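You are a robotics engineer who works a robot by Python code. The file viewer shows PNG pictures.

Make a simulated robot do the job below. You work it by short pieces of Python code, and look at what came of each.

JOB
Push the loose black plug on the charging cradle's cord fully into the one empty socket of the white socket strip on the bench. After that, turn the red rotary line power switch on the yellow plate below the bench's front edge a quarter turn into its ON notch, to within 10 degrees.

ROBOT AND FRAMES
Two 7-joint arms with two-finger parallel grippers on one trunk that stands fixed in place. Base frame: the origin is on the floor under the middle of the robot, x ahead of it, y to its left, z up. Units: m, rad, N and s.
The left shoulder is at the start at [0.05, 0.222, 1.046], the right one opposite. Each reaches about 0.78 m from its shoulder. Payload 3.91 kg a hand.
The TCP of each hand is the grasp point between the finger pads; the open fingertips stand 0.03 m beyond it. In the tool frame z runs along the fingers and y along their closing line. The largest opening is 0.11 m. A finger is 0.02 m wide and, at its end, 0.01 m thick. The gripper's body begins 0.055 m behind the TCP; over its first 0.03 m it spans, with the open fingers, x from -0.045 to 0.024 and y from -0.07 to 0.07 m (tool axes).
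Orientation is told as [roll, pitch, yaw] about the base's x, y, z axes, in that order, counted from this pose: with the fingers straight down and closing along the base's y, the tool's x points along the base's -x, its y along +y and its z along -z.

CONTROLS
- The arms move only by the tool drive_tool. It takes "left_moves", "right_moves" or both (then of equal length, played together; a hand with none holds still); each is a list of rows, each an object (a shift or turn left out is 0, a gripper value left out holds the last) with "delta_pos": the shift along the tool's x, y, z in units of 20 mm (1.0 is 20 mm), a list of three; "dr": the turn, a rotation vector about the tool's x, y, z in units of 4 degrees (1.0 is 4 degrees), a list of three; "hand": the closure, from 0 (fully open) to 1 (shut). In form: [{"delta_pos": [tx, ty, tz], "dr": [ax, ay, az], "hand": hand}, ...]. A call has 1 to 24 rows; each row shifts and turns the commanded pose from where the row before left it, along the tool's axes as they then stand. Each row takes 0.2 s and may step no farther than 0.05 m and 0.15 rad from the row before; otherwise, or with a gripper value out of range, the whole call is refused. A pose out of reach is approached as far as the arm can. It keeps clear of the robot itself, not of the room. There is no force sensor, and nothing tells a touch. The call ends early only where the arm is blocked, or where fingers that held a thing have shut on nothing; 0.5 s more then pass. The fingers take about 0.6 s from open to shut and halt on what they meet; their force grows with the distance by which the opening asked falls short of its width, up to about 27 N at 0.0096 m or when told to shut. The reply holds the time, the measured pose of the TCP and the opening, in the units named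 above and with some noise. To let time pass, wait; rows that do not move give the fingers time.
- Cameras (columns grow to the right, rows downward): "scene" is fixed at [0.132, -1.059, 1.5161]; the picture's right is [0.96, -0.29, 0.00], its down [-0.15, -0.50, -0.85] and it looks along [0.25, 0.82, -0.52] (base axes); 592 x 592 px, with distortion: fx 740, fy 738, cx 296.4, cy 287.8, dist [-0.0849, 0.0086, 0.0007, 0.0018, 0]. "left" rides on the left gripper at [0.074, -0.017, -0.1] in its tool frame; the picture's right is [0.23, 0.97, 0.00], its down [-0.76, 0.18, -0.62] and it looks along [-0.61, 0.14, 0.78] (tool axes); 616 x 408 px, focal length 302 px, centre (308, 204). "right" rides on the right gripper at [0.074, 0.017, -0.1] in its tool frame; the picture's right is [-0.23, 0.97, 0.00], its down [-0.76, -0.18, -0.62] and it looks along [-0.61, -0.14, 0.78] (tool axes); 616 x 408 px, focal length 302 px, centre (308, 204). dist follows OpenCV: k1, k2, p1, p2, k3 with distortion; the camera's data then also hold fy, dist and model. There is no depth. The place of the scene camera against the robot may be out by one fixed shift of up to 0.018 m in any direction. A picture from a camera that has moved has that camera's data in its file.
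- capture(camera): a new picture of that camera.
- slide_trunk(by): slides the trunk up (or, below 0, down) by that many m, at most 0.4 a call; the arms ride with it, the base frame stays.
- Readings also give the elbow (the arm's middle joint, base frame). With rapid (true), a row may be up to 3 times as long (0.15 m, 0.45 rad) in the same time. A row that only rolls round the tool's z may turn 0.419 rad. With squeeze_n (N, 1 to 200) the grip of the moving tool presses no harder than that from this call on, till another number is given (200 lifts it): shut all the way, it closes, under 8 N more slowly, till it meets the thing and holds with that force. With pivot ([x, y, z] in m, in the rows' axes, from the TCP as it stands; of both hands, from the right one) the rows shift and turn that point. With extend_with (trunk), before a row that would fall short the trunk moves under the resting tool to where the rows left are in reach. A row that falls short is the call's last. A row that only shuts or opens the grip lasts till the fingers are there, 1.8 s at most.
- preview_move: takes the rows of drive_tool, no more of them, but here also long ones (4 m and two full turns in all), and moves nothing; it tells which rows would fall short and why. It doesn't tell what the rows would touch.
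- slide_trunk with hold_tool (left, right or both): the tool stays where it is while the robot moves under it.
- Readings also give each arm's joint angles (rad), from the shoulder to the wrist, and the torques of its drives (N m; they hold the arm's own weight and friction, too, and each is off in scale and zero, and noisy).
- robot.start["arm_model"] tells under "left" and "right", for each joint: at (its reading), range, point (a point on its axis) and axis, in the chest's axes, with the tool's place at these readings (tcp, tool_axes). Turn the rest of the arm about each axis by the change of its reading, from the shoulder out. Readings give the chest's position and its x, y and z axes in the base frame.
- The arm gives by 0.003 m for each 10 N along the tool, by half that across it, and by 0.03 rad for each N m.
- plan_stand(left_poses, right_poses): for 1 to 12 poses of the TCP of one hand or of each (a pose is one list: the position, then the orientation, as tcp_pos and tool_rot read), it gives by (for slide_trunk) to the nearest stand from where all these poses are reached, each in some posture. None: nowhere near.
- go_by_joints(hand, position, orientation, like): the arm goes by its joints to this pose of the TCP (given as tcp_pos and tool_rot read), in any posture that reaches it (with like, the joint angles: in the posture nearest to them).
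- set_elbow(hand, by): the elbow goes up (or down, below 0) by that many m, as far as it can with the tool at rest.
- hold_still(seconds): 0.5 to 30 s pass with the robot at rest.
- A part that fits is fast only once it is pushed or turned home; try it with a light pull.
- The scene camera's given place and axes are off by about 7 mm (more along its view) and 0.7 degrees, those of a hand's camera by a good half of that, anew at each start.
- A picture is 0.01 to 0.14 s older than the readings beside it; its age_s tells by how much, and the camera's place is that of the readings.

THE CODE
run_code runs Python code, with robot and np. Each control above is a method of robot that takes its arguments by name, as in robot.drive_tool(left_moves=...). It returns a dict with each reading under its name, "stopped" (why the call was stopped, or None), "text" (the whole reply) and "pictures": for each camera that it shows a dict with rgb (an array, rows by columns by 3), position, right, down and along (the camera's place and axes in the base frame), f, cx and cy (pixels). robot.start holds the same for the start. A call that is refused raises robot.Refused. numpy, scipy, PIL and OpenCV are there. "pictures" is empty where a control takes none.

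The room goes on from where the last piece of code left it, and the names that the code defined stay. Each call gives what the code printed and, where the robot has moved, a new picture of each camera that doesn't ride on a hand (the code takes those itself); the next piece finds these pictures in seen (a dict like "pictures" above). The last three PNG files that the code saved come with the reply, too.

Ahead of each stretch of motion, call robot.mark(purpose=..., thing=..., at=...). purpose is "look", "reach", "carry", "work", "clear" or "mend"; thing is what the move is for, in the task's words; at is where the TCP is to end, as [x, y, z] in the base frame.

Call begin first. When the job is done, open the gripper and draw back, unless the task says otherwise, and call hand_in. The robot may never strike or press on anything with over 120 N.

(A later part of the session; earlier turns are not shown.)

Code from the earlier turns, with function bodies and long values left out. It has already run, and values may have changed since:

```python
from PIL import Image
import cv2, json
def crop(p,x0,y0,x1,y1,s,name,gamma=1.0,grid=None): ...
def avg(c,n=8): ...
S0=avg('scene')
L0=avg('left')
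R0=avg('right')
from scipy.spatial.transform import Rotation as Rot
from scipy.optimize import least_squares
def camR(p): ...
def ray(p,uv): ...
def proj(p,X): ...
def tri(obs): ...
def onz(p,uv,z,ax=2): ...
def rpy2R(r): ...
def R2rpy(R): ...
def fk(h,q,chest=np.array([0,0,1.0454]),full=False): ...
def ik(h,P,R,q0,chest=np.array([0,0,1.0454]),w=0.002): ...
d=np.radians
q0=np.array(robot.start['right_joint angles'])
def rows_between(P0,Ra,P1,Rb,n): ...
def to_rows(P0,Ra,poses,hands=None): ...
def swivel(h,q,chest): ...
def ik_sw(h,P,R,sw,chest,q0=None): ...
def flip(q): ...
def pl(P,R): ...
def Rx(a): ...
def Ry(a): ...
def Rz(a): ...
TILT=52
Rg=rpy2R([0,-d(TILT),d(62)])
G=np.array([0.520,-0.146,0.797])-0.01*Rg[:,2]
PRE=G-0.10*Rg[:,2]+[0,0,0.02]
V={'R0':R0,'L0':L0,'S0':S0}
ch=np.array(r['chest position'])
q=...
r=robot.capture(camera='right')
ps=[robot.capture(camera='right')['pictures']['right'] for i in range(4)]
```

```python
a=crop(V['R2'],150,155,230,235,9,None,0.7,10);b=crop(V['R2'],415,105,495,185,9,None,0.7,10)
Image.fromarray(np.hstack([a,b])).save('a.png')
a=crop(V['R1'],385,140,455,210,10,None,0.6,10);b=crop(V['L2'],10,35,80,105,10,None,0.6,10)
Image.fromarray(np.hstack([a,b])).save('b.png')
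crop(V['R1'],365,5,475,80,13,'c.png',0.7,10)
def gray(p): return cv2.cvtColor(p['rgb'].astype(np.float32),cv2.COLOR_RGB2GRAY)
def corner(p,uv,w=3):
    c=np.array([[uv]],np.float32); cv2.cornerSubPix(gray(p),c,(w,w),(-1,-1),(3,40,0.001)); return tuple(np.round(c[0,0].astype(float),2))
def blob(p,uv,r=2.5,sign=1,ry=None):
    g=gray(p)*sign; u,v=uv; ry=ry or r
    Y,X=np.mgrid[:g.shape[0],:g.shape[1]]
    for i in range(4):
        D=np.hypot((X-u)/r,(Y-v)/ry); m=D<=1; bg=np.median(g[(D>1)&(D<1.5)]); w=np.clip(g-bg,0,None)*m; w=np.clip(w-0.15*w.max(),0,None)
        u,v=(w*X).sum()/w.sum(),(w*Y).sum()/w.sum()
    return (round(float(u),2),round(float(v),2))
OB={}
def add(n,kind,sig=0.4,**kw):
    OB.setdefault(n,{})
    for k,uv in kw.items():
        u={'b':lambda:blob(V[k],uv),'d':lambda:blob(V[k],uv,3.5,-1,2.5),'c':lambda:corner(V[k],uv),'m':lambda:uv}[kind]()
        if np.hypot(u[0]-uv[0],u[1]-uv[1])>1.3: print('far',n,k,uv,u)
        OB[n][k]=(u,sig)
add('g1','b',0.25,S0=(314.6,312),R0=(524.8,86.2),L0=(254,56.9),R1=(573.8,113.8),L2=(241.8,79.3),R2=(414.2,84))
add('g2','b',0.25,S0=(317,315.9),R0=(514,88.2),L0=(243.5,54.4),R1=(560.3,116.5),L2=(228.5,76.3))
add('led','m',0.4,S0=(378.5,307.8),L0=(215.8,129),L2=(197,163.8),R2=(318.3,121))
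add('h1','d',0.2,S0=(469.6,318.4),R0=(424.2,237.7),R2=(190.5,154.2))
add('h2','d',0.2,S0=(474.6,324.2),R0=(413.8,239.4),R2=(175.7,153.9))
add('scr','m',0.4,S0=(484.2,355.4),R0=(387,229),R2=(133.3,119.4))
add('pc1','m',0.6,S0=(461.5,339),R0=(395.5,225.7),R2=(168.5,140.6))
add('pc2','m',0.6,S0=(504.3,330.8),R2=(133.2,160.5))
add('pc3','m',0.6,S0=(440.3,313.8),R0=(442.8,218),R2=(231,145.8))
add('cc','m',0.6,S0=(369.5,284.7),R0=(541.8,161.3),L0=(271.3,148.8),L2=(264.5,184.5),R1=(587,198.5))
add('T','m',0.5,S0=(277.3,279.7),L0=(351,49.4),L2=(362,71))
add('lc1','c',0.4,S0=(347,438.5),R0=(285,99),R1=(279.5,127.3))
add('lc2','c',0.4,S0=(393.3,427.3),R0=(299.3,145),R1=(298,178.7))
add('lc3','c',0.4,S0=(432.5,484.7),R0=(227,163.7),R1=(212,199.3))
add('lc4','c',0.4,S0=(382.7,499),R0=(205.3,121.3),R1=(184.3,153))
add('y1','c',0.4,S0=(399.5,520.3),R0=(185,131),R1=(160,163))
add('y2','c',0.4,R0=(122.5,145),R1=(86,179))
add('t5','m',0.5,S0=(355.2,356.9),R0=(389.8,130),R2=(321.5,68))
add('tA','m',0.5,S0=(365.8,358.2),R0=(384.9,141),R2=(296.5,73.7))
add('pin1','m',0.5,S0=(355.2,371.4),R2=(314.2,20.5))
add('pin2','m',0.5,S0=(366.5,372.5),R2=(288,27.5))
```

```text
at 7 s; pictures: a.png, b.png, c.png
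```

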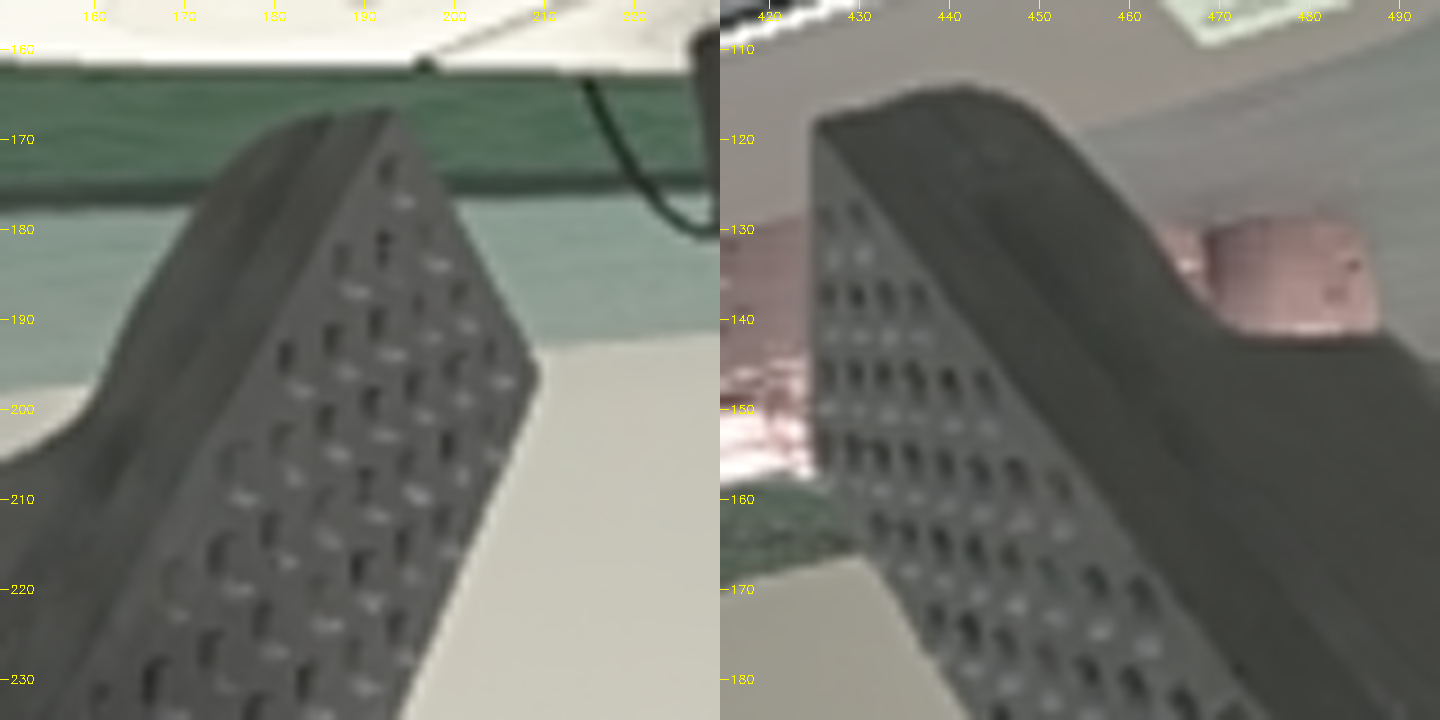

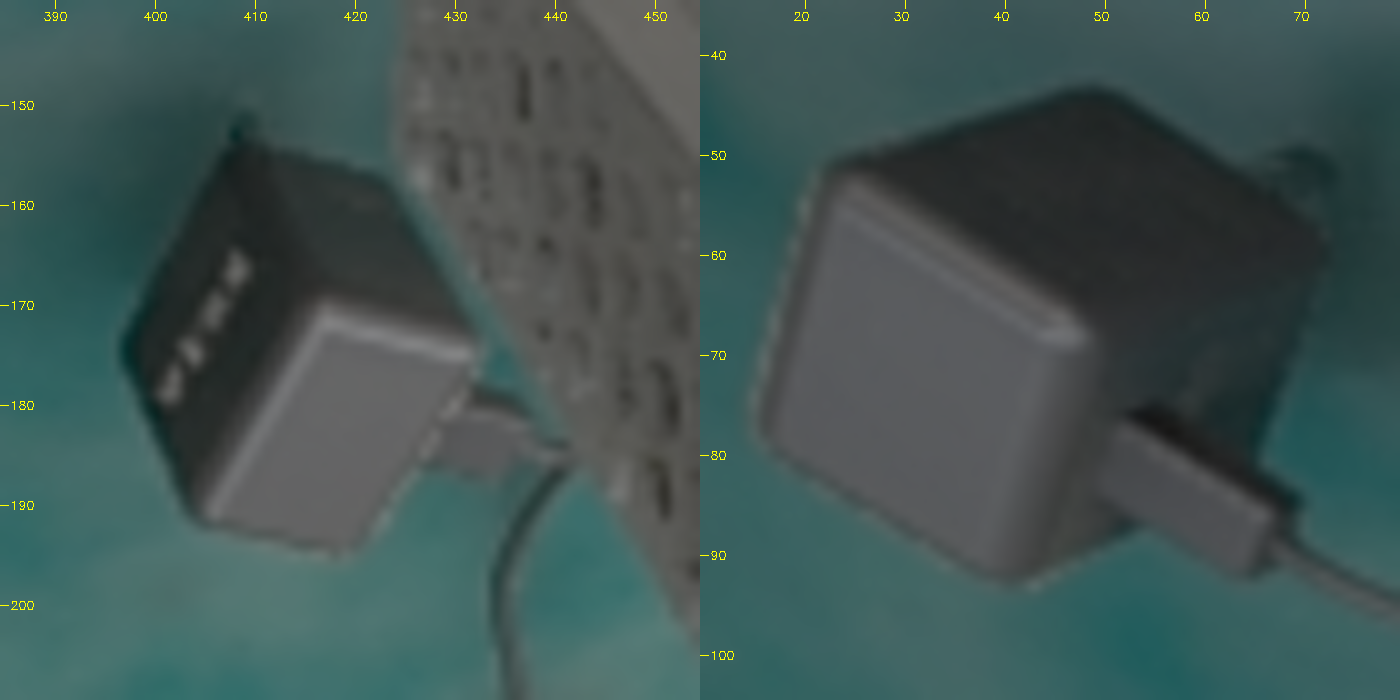

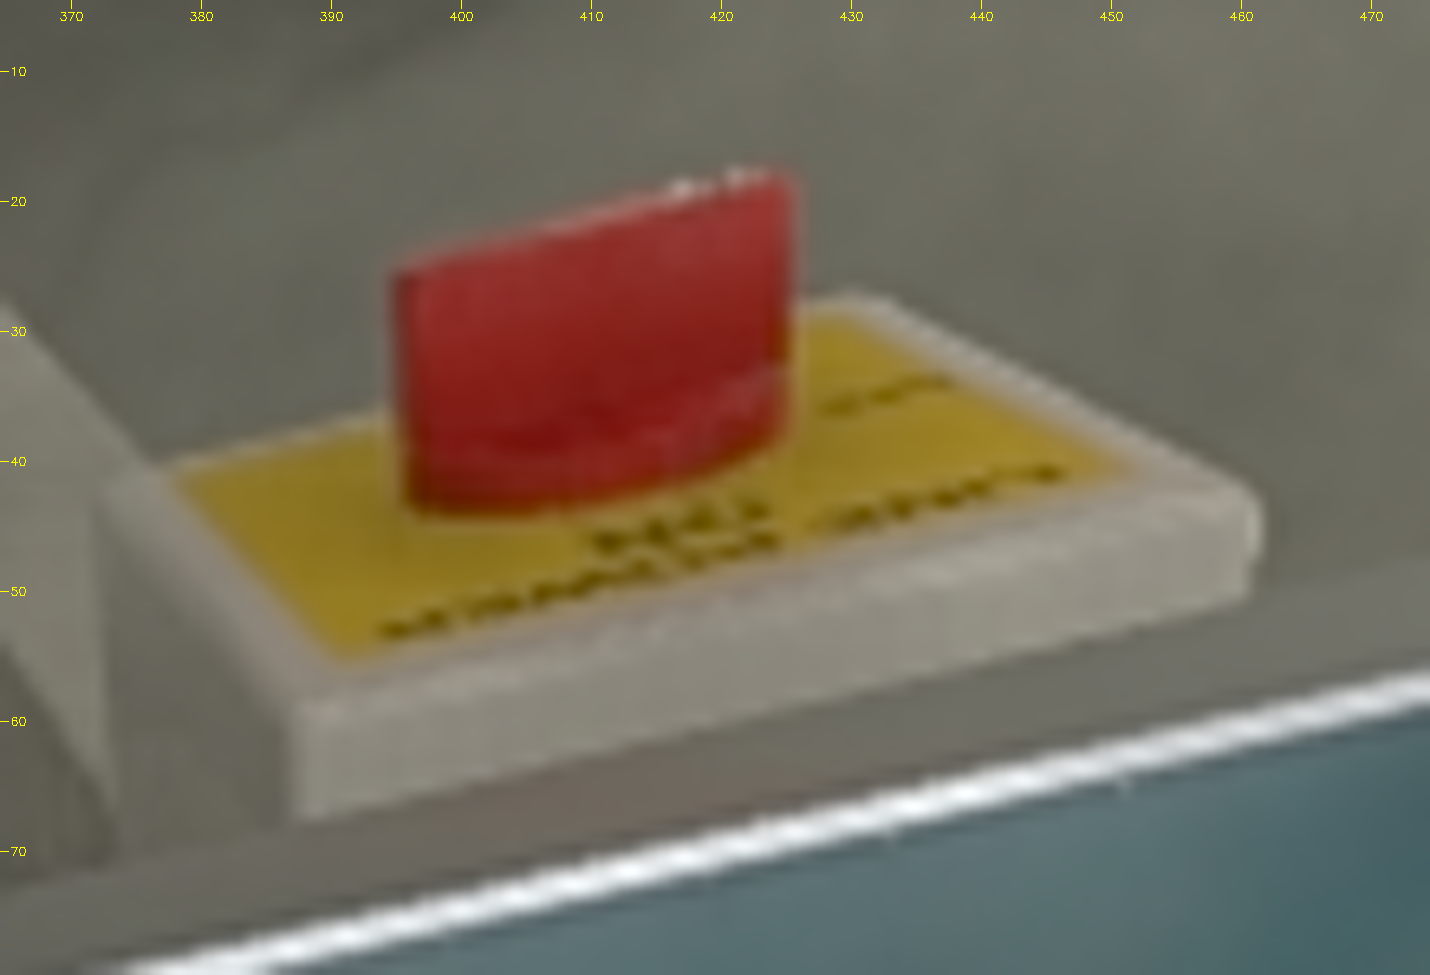

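```python
add('t5','m',0.5,R1=(408.1,166.3));add('tA','m',0.5,R1=(401.4,178.2))
add('fl','m',0.8,S0=(352.3,347),R0=(396.8,132),L0=(88,33),R1=(417,171),L2=(24.5,53),R2=(334,93.7))
add('bl','m',0.8,S0=(353.6,340.8),R0=(407.8,135.8),L0=(103,44.7),R1=(431,175),L2=(46.5,68),R2=(335.5,101.5))
add('fr','m',0.8,S0=(370.3,348.7),R0=(387.6,149.6),L0=(79.5,52.5),R1=(405.5,190.5),L2=(16.5,77),R2=(293.5,101.7))
add('br','m',0.8,S0=(371.5,342.5),R0=(399.3,153),L0=(96,64),R1=(419.5,194.3),L2=(40,91.5),R2=(297,111))
add('k1','m',0.8,S0=(280,428),R0=(407,10.5),R1=(425.5,18.3))
add('k2','m',0.8,S0=(285.5,442.5),R0=(382.5,16.8),R1=(396,25.5))
add('yTL','m',0.8,S0=(289,397.5),R0=(428.5,28.3),R1=(452.5,40.7))
add('yTR','m',0.8,S0=(302.2,425),R0=(377.3,41),R1=(390.3,55.7))
add('yBR','m',0.8,S0=(302,466.5),R0=(367.5,30.5),R1=(377.3,41))
add('yBL','m',0.8,R0=(412,20),R1=(429.5,28.5))
# nominal camera in tool
def camtool(p,P,rot):
    R=rpy2R(rot); return R.T@(p['position']-np.array(P)),R.T@camR(p)
cts=[camtool(V['R0'],[0.3709,-0.2386,1.101],[0,-0.001,0]),camtool(V['R1'],[0.3698,-0.2382,1.0023],[0,-0.001,0]),camtool(V['R2'],[0.4782,-0.2227,0.8843],[0,-0.904,1.079])]
for c in cts: print(c[0],c[1][:,2])
CT=np.mean([c[0] for c in cts],0); CR=Rot.from_matrix([c[1] for c in cts]).mean().as_matrix()
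def mkcam(p,pos,R):
    q=dict(p);q['position']=pos;q['right'],q['down'],q['along']=R.T; return q
TC=mkcam(V['R0'],CT,CR)
def corr(p,o):
    R=camR(p); return mkcam(p,p['position']+R@o[:3],R@Rot.from_rotvec(o[3:]).as_matrix())
FING=[(1,-0.0549,(193.5,166.3)),(-1,-0.0549,(209.5,196)),(1,0.0549,(424.7,117.7)),(-1,0.0549,(424.3,156))]
def BA(verbose=True):
    views=sorted({k for o in OB.values() for k in o}); names=list(OB)
    X0=[tri([(V[k],uv) for k,(uv,s) in OB[n].items()])[0] for n in names]
    nv=len(views)
    def unpack(x):
        off=dict(zip('SLR',x[:18].reshape(3,6))); vo=dict(zip(views,x[20:20+6*nv].reshape(-1,6))); X=dict(zip(names,x[20+6*nv:].reshape(-1,3)))
        return off,vo,X,{k:corr(V[k],off[k[0]]+vo[k]) for k in views}
    byv={k:[n for n in names if k in OB[n]] for k in views}
    def f(x):
        off,vo,X,C=unpack(x); r=[off['S']/np.r_[[0.012]*3,[0.01]*3],off['L']/np.r_[[0.003]*3,[0.006]*3],off['R']/np.r_[[0.003]*3,[0.006]*3],[(x[18]-0.01)/0.001,(x[19]-0.03)/0.002]]
        for k in views:
            r.append(vo[k]/(np.r_[[0.0005]*3,[0.001]*3]))
            r.append(((proj(C[k],np.array([X[n] for n in byv[k]]))-np.array([OB[n][k][0] for n in byv[k]]))/np.array([OB[n][k][1] for n in byv[k]])[:,None]).ravel())
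        r.append(((proj(corr(TC,off['R']),np.array([[s*x[18],y,x[19]] for s,y,_ in FING]))-np.array([u for _,_,u in FING]))/0.6).ravel())
        for grp in [['lc1','lc2','lc3','lc4','y1','y2'],['h1','h2','pc1','pc2','pc3']]:
            z=np.array([X[n][2] for n in grp]); r.append((z-z.mean())/0.0004)
        return np.concatenate(r)
    s=least_squares(f,np.r_[np.zeros(18),0.01,0.03,np.zeros(6*nv),np.ravel(X0)],x_scale=0.001)
    off,vo,X,C=unpack(s.x); sd=np.sqrt(np.diag(np.linalg.inv(s.jac.T@s.jac)))
    print('chi2',2*s.cost,len(s.fun)-len(s.x),'finger',s.x[18:20]);print(off,'sdR',sd[12:18])
    for i,n in enumerate(names):
        if verbose is True or n in verbose: print(n,X[n],np.round(sd[20+6*nv+3*i:][:3]*1000,1),{k:round(float(np.linalg.norm(proj(C[k],X[n])[0]-uv)),1) for k,(uv,_) in OB[n].items()})
    return off,vo,X,C
OFF,VO,X,C=BA()
```

```text
[ 0.0744  0.0169 -0.1012] [-0.6057 -0.1414  0.783 ]
[ 0.0725  0.0175 -0.0996] [-0.607  -0.1413  0.7821]
[ 0.0729  0.0166 -0.0991] [-0.6078 -0.1444  0.7809]
chi2 62.310291414680805 146 finger [0.0096 0.0274]
{'S': array([ 0.0114, -0.0051,  0.0005,  0.0048, -0.0125,  0.0008]), 'L': array([-0.0003, -0.0002,  0.0031,  0.0001,  0.0019,  0.0049]), 'R': array([-0.    ,  0.0003,  0.001 ,  0.0016,  0.0024, -0.0028])} sdR [0.0005 0.0008 0.0008 0.0022 0.0027 0.0015]
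g1 [0.4944 0.0429 0.7719] [0.7 1.1 1.1] {'S0': 0.2, 'R0': 0.1, 'L0': 0.1, 'R1': 0.1, 'L2': 0.1, 'R2': 0.1}
g2 [0.4943 0.0289 0.772 ] [0.7 1.1 1.1] {'S0': 0.1, 'R0': 0.2, 'L0': 0.1, 'R1': 0.1, 'L2': 0.0}
led [ 0.6042 -0.0001  0.7866] [0.9 1.2 1.1] {'S0': 0.2, 'L0': 0.0, 'L2': 0.3, 'R2': 0.2}
h1 [ 0.7372 -0.0978  0.7992] [1.3 1.3 1.1] {'S0': 0.1, 'R0': 0.2, 'R2': 0.1}
h2 [ 0.7374 -0.1171  0.7994] [1.3 1.2 1.1] {'S0': 0.1, 'R0': 0.0, 'R2': 0.1}
scr [ 0.7372 -0.1599  0.7625] [1.6 1.3 1.2] {'S0': 0.3, 'R0': 0.6, 'R2': 0.3}
pc1 [ 0.6943 -0.1497  0.7985] [1.5 1.2 1.1] {'S0': 0.4, 'R0': 0.4, 'R2': 1.2}
pc2 [ 0.777  -0.1491  0.7989] [2.  1.6 1.1] {'S0': 0.2, 'R2': 0.1}
pc3 [ 0.6948 -0.0672  0.7987] [1.5 1.5 1.1] {'S0': 0.2, 'R0': 0.5, 'R2': 0.7}
cc [0.6196 0.0869 0.784 ] [1.2 1.5 1.5] {'S0': 0.1, 'R0': 0.4, 'L0': 0.3, 'L2': 0.3, 'R1': 0.4}
T [0.4552 0.1668 0.7785] [0.9 1.7 2. ] {'S0': 0.2, 'L0': 0.3, 'L2': 0.1}
lc1 [ 0.4399 -0.2883  0.7617] [0.9 0.8 1.3] {'S0': 0.1, 'R0': 0.1, 'R1': 0.0}
lc2 [ 0.5165 -0.2841  0.7617] [1.1 0.9 1.3] {'S0': 0.0, 'R0': 0.2, 'R1': 0.1}
lc3 [ 0.5233 -0.4116  0.7621] [1.2 1.  1.3] {'S0': 0.5, 'R0': 0.4, 'R1': 0.3}
lc4 [ 0.4466 -0.416   0.7619] [1.1 1.  1.3] {'S0': 0.3, 'R0': 0.2, 'R1': 0.1}
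y1 [ 0.4532 -0.4548  0.761 ] [1.1 1.1 1.4] {'S0': 0.8, 'R0': 0.2, 'R1': 0.5}
y2 [ 0.4529 -0.5649  0.7616] [1.3 1.6 1.4] {'R0': 0.2, 'R1': 0.2}
t5 [ 0.5035 -0.1484  0.8008] [0.7 0.9 1. ] {'S0': 0.1, 'R0': 0.2, 'R2': 0.0, 'R1': 0.2}
tA [ 0.5187 -0.1563  0.8005] [0.8 0.9 1. ] {'S0': 0.2, 'R0': 0.5, 'R2': 0.3, 'R1': 0.0}
pin1 [ 0.5094 -0.1361  0.761 ] [2.5 4.6 3.3] {'S0': 0.0, 'R2': 0.0}
pin2 [ 0.5266 -0.1445  0.7605] [2.3 3.5 2.6] {'S0': 0.2, 'R2': 0.1}
fl [ 0.5004 -0.1427  0.8178] [0.7 0.8 1. ] {'S0': 0.3, 'R0': 0.3, 'L0': 0.3, 'R1': 0.2, 'L2': 0.5, 'R2': 0.6}
bl [ 0.5091 -0.1274  0.8177] [0.7 0.9 1. ] {'S0': 0.8, 'R0': 0.5, 'L0': 0.6, 'R1': 0.2, 'L2': 0.5, 'R2': 0.4}
fr [ 0.5246 -0.1567  0.8177] [0.8 0.8 1. ] {'S0': 0.9, 'R0': 0.2, 'L0': 0.3, 'R1': 0.7, 'L2': 0.5, 'R2': 0.4}
br [ 0.5344 -0.1401  0.8177] [0.8 0.9 1. ] {'S0': 0.1, 'R0': 0.5, 'L0': 0.1, 'R1': 0.3, 'L2': 0.4, 'R2': 0.6}
k1 [ 0.3928 -0.0739  0.6116] [1.2 1.7 3.2] {'S0': 0.0, 'R0': 0.2, 'R1': 0.2}
k2 [ 0.3923 -0.1145  0.6125] [1.2 1.5 3. ] {'S0': 0.2, 'R0': 0.3, 'R1': 0.1}
yTL [ 0.4163 -0.0545  0.6623] [1.2 1.8 3.1] {'S0': 0.2, 'R0': 0.1, 'R1': 0.1}
yTR [ 0.4162 -0.1346  0.6642] [1.2 1.3 2.7] {'S0': 0.4, 'R0': 0.3, 'R1': 0.2}
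yBR [ 0.4162 -0.1344  0.5659] [1.3 1.6 3.1] {'S0': 0.1, 'R0': 0.1, 'R1': 0.1}
yBL [ 0.4168 -0.0543  0.5672] [ 7.2 10.1 34.4] {'R0': 0.2, 'R1': 0.2}
at 7 s; pictures: none, as the robot has not moved
```

```python
from scipy.spatial import ConvexHull
from scipy.ndimage import map_coordinates, gaussian_filter
SG=np.array([[i,j,k] for i in(-1,1) for j in(-1,1) for k in(-1,1)],float)
# plug frame: origin bottom centre of body, x toward cord, y along pins, z up
def sil_points(cam,centers,rad,step=1.5):
    # silhouette of convex hull of spheres: returns list of (i,j,t) on hull edges
    uv=proj(cam,centers)
    if len(centers)==2: E=[(0,1),(1,0)]
    else:
        hv=ConvexHull(uv).vertices; E=[(hv[i],hv[(i+1)%len(hv)]) for i in range(len(hv))]
    out=[]
    for i,j in E:
        n=max(1,int(np.linalg.norm(uv[i]-uv[j])/step))
        out+=[(i,j,(k+0.5)/n) for k in range(n)]
    return np.array(out)
def sil_eval(cam,centers,rad,sp):
    i=sp[:,0].astype(int);j=sp[:,1].astype(int);t=sp[:,2:3]
    A=centers[i];B=centers[j];P=A+(B-A)*t
    n=np.cross(B-A,P-cam['position']);n/=np.linalg.norm(n,axis=1)[:,None]
    uv=proj(cam,P+n*rad); e=proj(cam,B+n*rad)-proj(cam,A+n*rad); e/=np.linalg.norm(e,axis=1)[:,None]
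    return uv,np.stack([e[:,1],-e[:,0]],1)
def find_edges(img,uv,nn,rng=2.5,thr=2.5):
    s=np.arange(-rng-0.5,rng+0.51,0.125)
    xy=uv[:,None,:]+nn[:,None,:]*s[None,:,None]
    pr=np.stack([map_coordinates(img[...,c],[xy[...,1],xy[...,0]],order=3,mode='nearest') for c in range(3)],-1)
    g=np.linalg.norm(pr[:,8:]-pr[:,:-8],axis=-1); sc=s[4:-4]; k=g.argmax(1)
    ok=(g.max(1)>thr)&(k>0)&(k<len(sc)-1)
    return uv+nn*sc[k][:,None],ok
def plug_parts(P,R,dim):
    a,b,c,r,L,pr=dim
    box=(SG*[a/2-r,b/2-r,c/2-r]+[0,0,c/2])@R.T+P
    pins=[np.array([[0,s*0.0095,-0.007],[0,s*0.0095,-L+pr]])@R.T+P for s in(1,-1)]
    return [(box,r),(pins[0],pr),(pins[1],pr)]
def draw(cam,parts,box,s,name=None,gamma=0.6,pts=None):
    a=crop(cam,*box,s,None,gamma,10)
    def px(u): return (int((u[0]-box[0]+0.5)*s),int((u[1]-box[1]+0.5)*s))
    for cen,r in parts:
        uv,_=sil_eval(cam,cen,r,sil_points(cam,cen,r))
        for u in uv: cv2.circle(a,px(u),1,(255,0,0),-1)
    if pts is not None:
        for u in pts: cv2.circle(a,px(u),2,(0,255,0),-1)
    if name: Image.fromarray(a).save(name)
    return a
x=np.array([0.5171,-0.1417,0.780,0,0,d(61.3),0.022,0.030,0.038])
def mk(x): return plug_parts(x[:3],Rot.from_euler('xyz',x[3:6]).as_matrix(),[*x[6:9],0.0025,0.019,0.002])
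for it in range(5):
    M=[]
    for k in ['S0','R0','R1','R2','L0','L2']:
        for pi,(cen,r_) in enumerate(mk(x)):
            if pi and k not in('S0','R2'): continue
            sp=sil_points(C[k],cen,r_); uv,nn=sil_eval(C[k],cen,r_,sp); e,ok=find_edges(C[k]['rgb'],uv,nn,2 if pi==0 else 1.2)
            if ok.any(): M.append((k,pi,sp[ok],e[ok],nn[ok]))
    def f(x):
        pp=mk(x); return np.concatenate([((sil_eval(C[k],*pp[pi],sp)[0]-e)*nn).sum(1) for k,pi,sp,e,nn in M])
    s=least_squares(f,x,loss='cauchy',f_scale=0.4,x_scale=0.001); x=s.x
print(x[:3],np.degrees(x[3:6]),x[6:],np.median(abs(s.fun)))
PL=x.copy()
Image.fromarray(np.hstack([draw(C['R2'],mk(x),(270,10,350,120),8),draw(C['R1'],mk(x),(385,145,440,200),16)])).save('a.png')
```

```text
[ 0.5171 -0.1415  0.7793] [ 0.3669 -0.4034 63.232 ] [0.0223 0.033  0.0396] 0.24881556227161822
at 7 s; pictures: a.png
```

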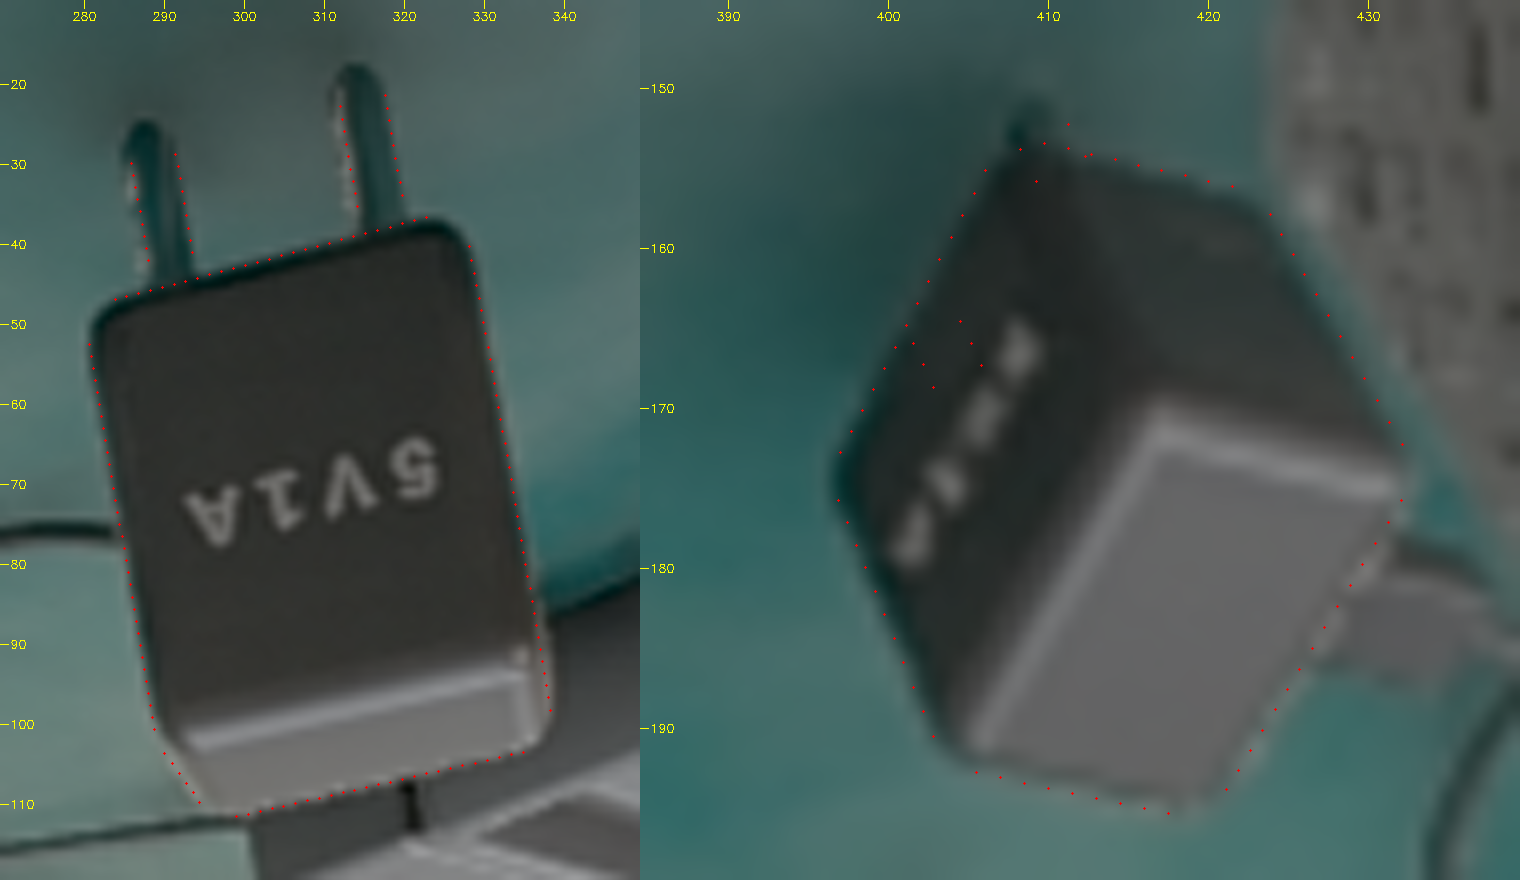

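```python
CMD={'right':(PRE.copy(),Rg.copy())}
LOG=[]
def meas(r,h='right'): return np.array(r[h+'_tcp_pos']),rpy2R(r[h+'_tool_rot'])
def drive(poses,hands=None,h='right',**kw):
    r=robot.drive_tool(**{h+'_moves':to_rows(*CMD[h],poses,hands)},**kw); CMD[h]=poses[-1]; LOG.append(r)
    P,R=meas(r,h); print('t',r['time_s'],'stopped',r['stopped'],'pos',P,'err mm',np.round((P-poses[-1][0])*1000,1),'rot err deg',np.round(np.degrees(Rot.from_matrix(R@poses[-1][1].T).as_rotvec()),2),'w',r[h+'_gripper_width'])
    print('   q',r[h+'_joint angles'],'tau',r[h+'_joint torques'],'chest',r['chest position'],'elbow',r[h+'_elbow'])
    return r
def ease(n): 
    s=np.arange(1,n+1)/n; return 0.35*s+0.65*s*s*(3-2*s)
def line(P1,R1,n,h='right',frm=None):
    P0,Ra=frm or CMD[h]; rv=Rot.from_matrix(Ra.T@R1).as_rotvec()
    return [(P0+(P1-P0)*s,Ra@Rot.from_rotvec(rv*s).as_matrix()) for s in ease(n)]
def mark(p,t,at): robot.mark(purpose=p,thing=t,at=[float(v) for v in at])
Rg=rpy2R([0,-d(TILT),d(62.5)])
G=np.array([0.5171,-0.1415,0.8035])-0.010*Rg[:,2]
mark('reach','loose black plug',G)
r=drive(line(G,Rg,8),[0.12,0.25,0.38,0.5,None,None,None,None])
V['R3']=avg('right');V['L3']=avg('left')
c3=corr(V['R3'],OFF['R'])
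draw(c3,mk(PL),(180,60,440,300),5,'a.png');draw(corr(V['L3'],OFF['L']),mk(PL),(0,0,160,140),7,'b.png');
```

```text
t 9.4 stopped None pos [ 0.5131 -0.1484  0.8097] err mm [-0.4  0.1  0. ] rot err deg [-0.23  0.12 -0.28] w 0.0548
   q [1.066, 0.941, -0.967, 1.785, 1.667, -0.963, -0.431] tau [13.0, 2.48, 4.03, 1.7, 0.23, 1.15, 0.02] chest [0.0002, 0.0005, 0.945] elbow [0.2212, -0.4549, 0.8622]
at 9 s; pictures: scene, a.png, b.png
```

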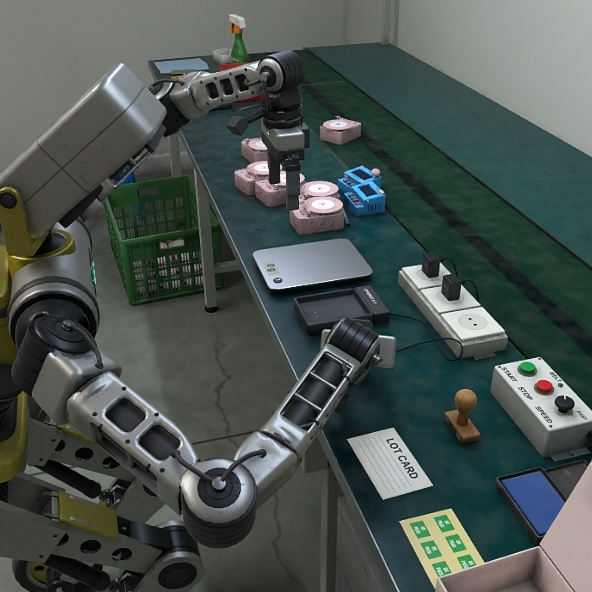

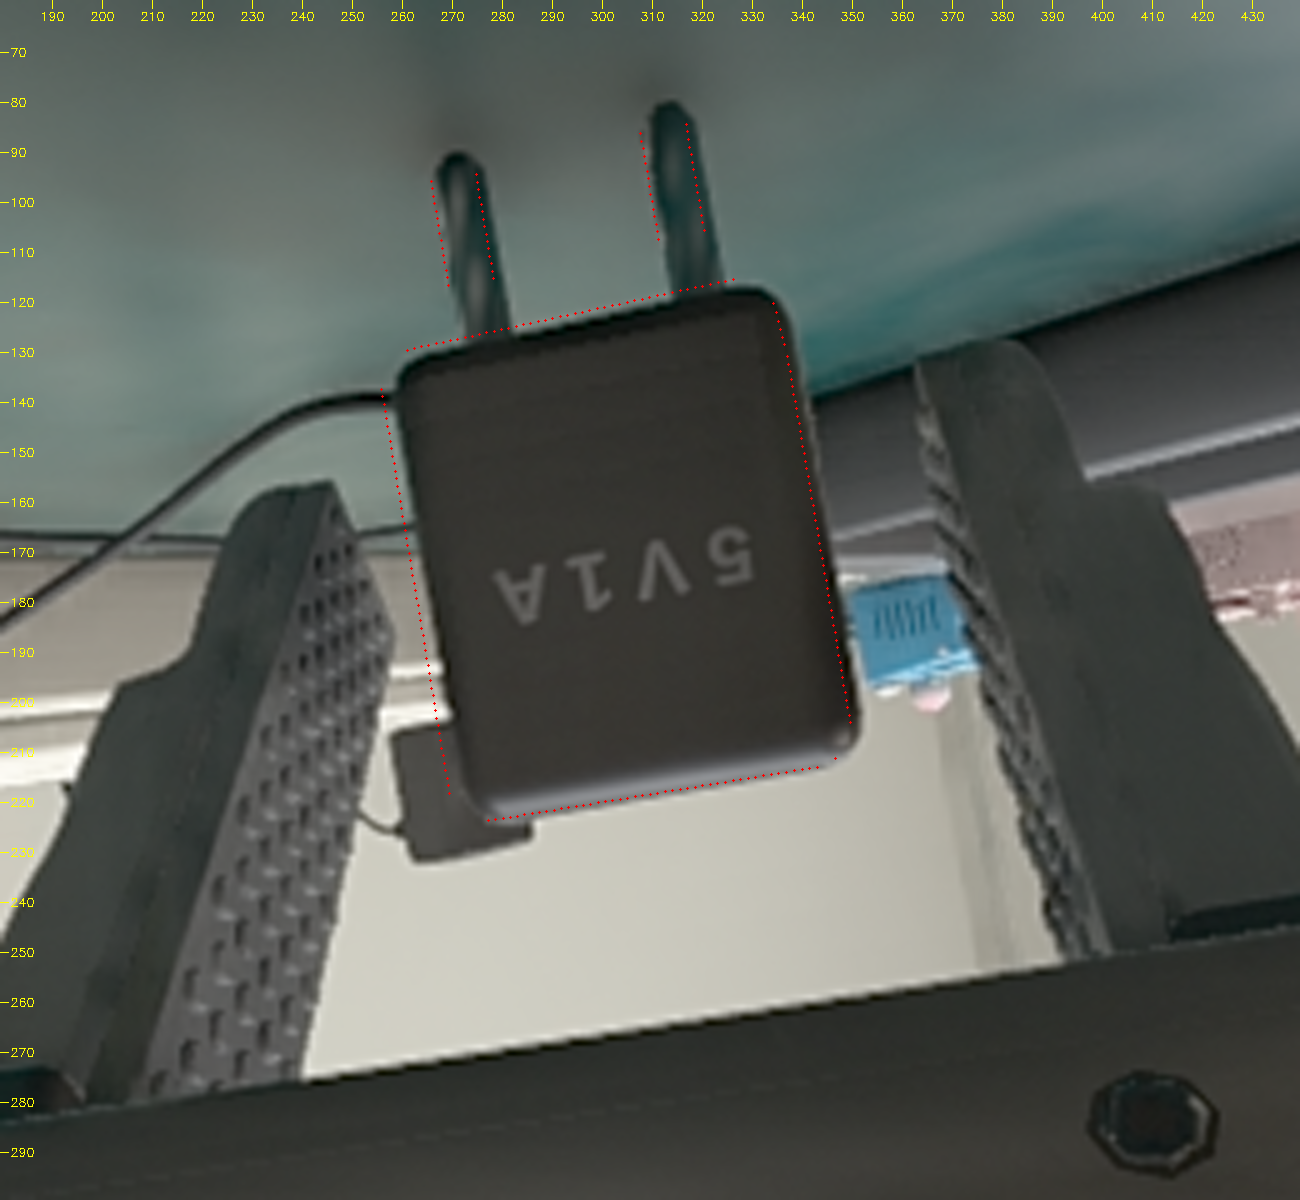

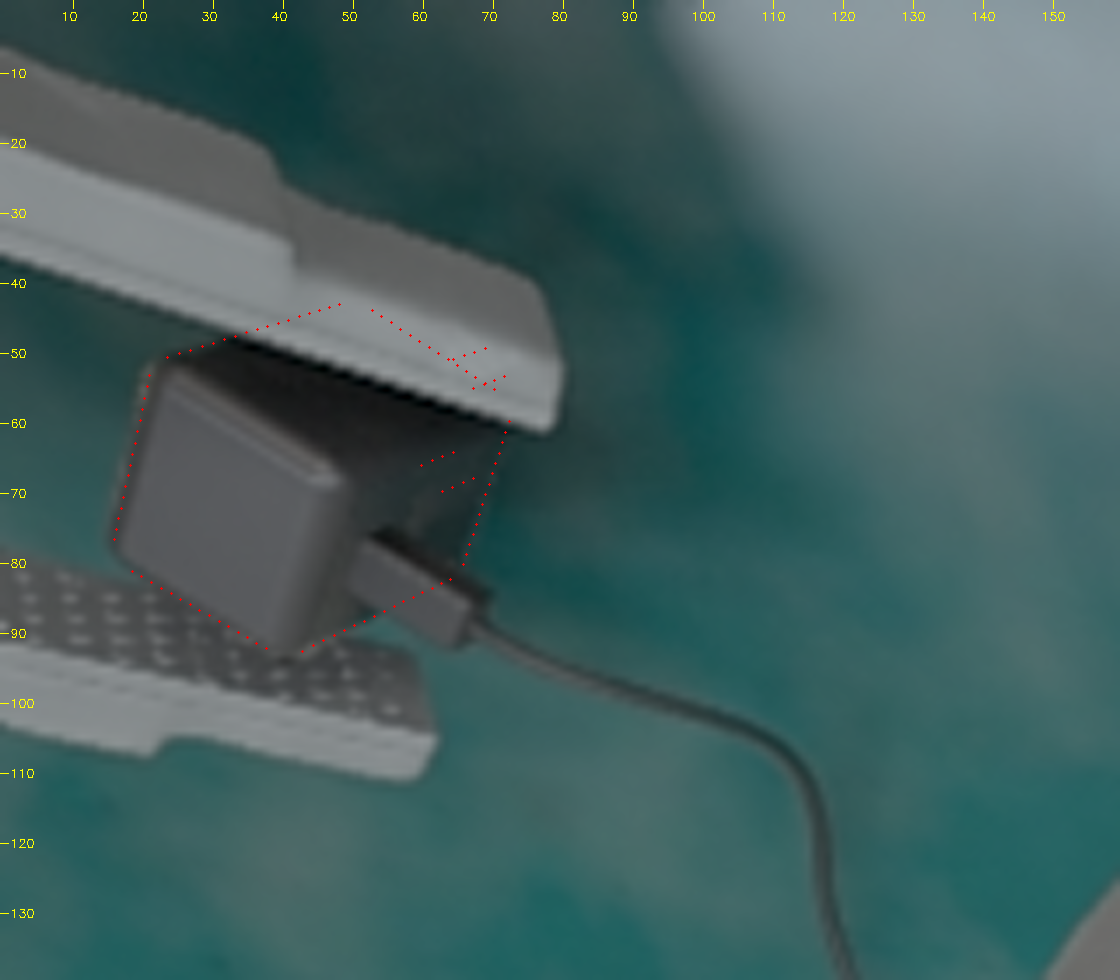

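```python
mark('reach','loose black plug',G)
r=drive([CMD['right']],[1.0])
V['R4']=avg('right');V['L4']=avg('left')
draw(corr(V['R4'],OFF['R']),mk(PL),(180,60,440,300),5,'a.png');draw(corr(V['L4'],OFF['L']),mk(PL),(0,0,160,140),7,'b.png');
SOCK=(X['h1']+X['h2'])/2
Ri=rpy2R([0,-d(TILT),0])
I=SOCK+[0,0,0.0245]-0.010*Ri[:,2]
print(I,robot.preview_move(right_moves=to_rows(*CMD['right'],[(G+[0,0,0.06],Rg),(I+[0,0,0.05],Ri),(I-[0,0,0.01],Ri)]))['text'])
```

```text
t 10.2 stopped None pos [ 0.5129 -0.1481  0.8097] err mm [-0.6  0.4  0. ] rot err deg [-0.23  0.12 -0.28] w 0.0333
   q [1.066, 0.941, -0.967, 1.785, 1.665, -0.962, -0.431] tau [13.56, 2.39, 4.15, 2.0, 0.34, 1.01, -0.02] chest [0.0002, 0.0005, 0.945] elbow [0.2212, -0.4549, 0.8622]
[ 0.7294 -0.1074  0.8299] every row is in reach
at 10 s; pictures: scene, a.png, b.png
```

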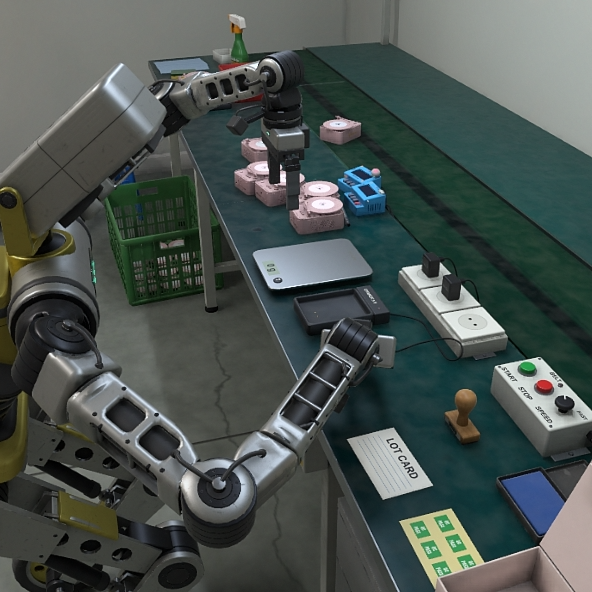

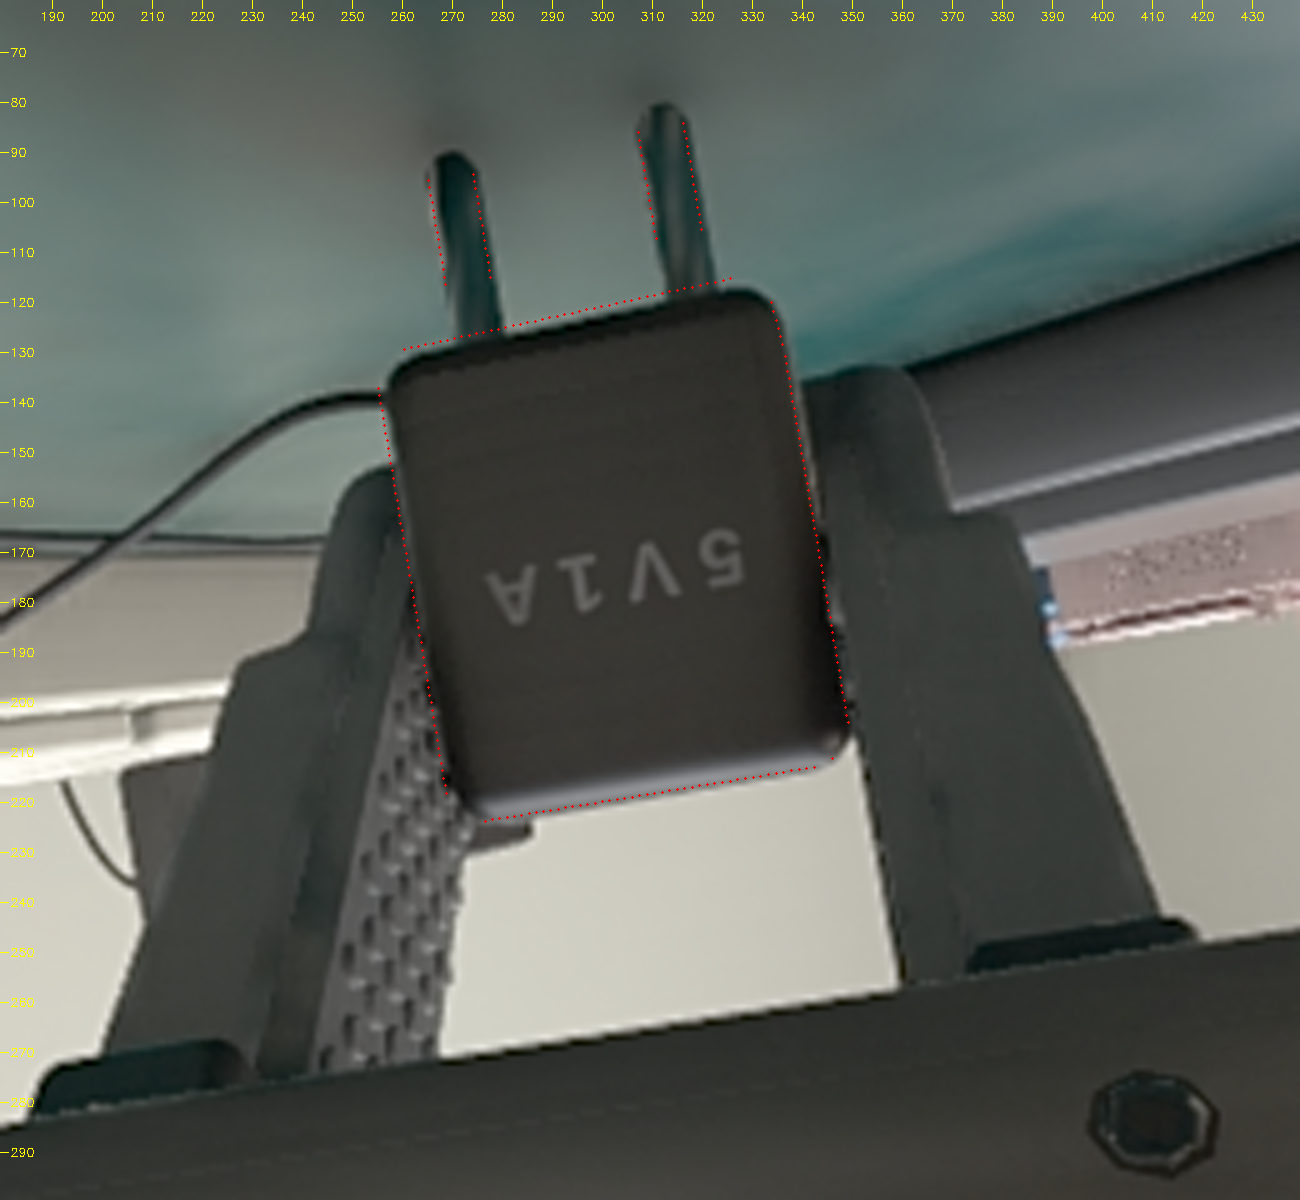

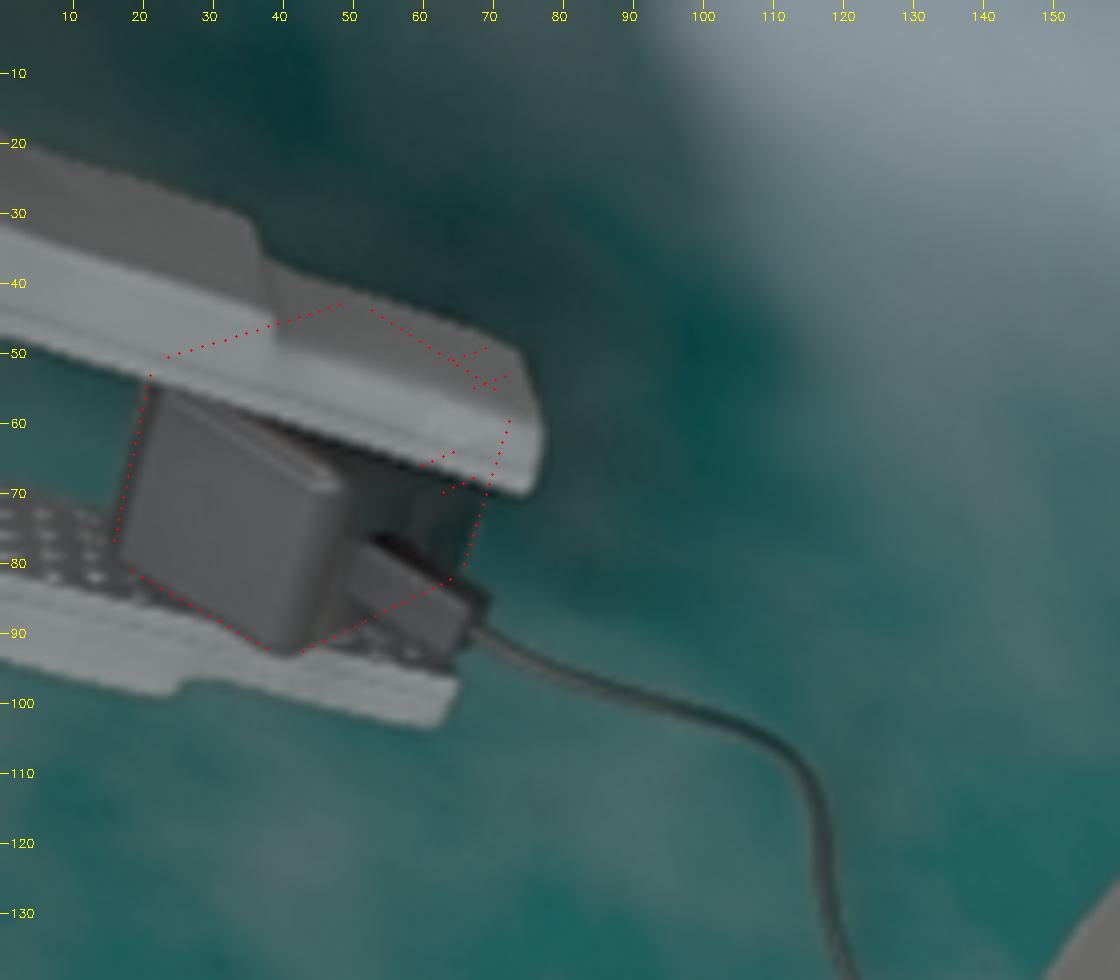

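```python
def bez(ctrl,R1,n,h='right',rs=(0,1),frm=None):
    P0,Ra=frm or CMD[h]; pts=np.array([P0,*ctrl]); rv=Rot.from_matrix(Ra.T@R1).as_rotvec(); out=[]
    for s in ease(n):
        p=pts.copy()
        while len(p)>1: p=p[:-1]*(1-s)+p[1:]*s
        u=np.clip((s-rs[0])/(rs[1]-rs[0]),0,1); out.append((p[0],Ra@Rot.from_rotvec(rv*u).as_matrix()))
    return out
H1=I+[0,0,0.040]
mark('carry','loose black plug',H1)
r=drive(bez([G+[0,0,0.10],H1+[-0.06,0,0.045],H1],Ri,16,rs=(0.05,0.97)))
V['R5']=avg('right');V['L5']=avg('left');V['S5']=avg('scene')
crop(V['R5'],100,0,500,280,3.5,'a.png',0.9,20);crop(V['S5'],420,250,520,350,11,'b.png',0.8,10);crop(V['L5'],0,100,300,300,4,'c.png',0.8,20);
```

```text
t 13.9 stopped None pos [ 0.7289 -0.1077  0.87  ] err mm [-0.5 -0.3  0.1] rot err deg [-0.18 -0.14  0.  ] w 0.0333
   q [1.471, 0.201, -1.168, 0.916, 0.677, -1.089, 0.733] tau [20.33, 0.48, 2.93, 2.58, -0.3, 0.89, -0.02] chest [0.0002, 0.0005, 0.9451] elbow [0.3465, -0.262, 0.9265]
at 14 s; pictures: scene, a.png, b.png, c.png
```

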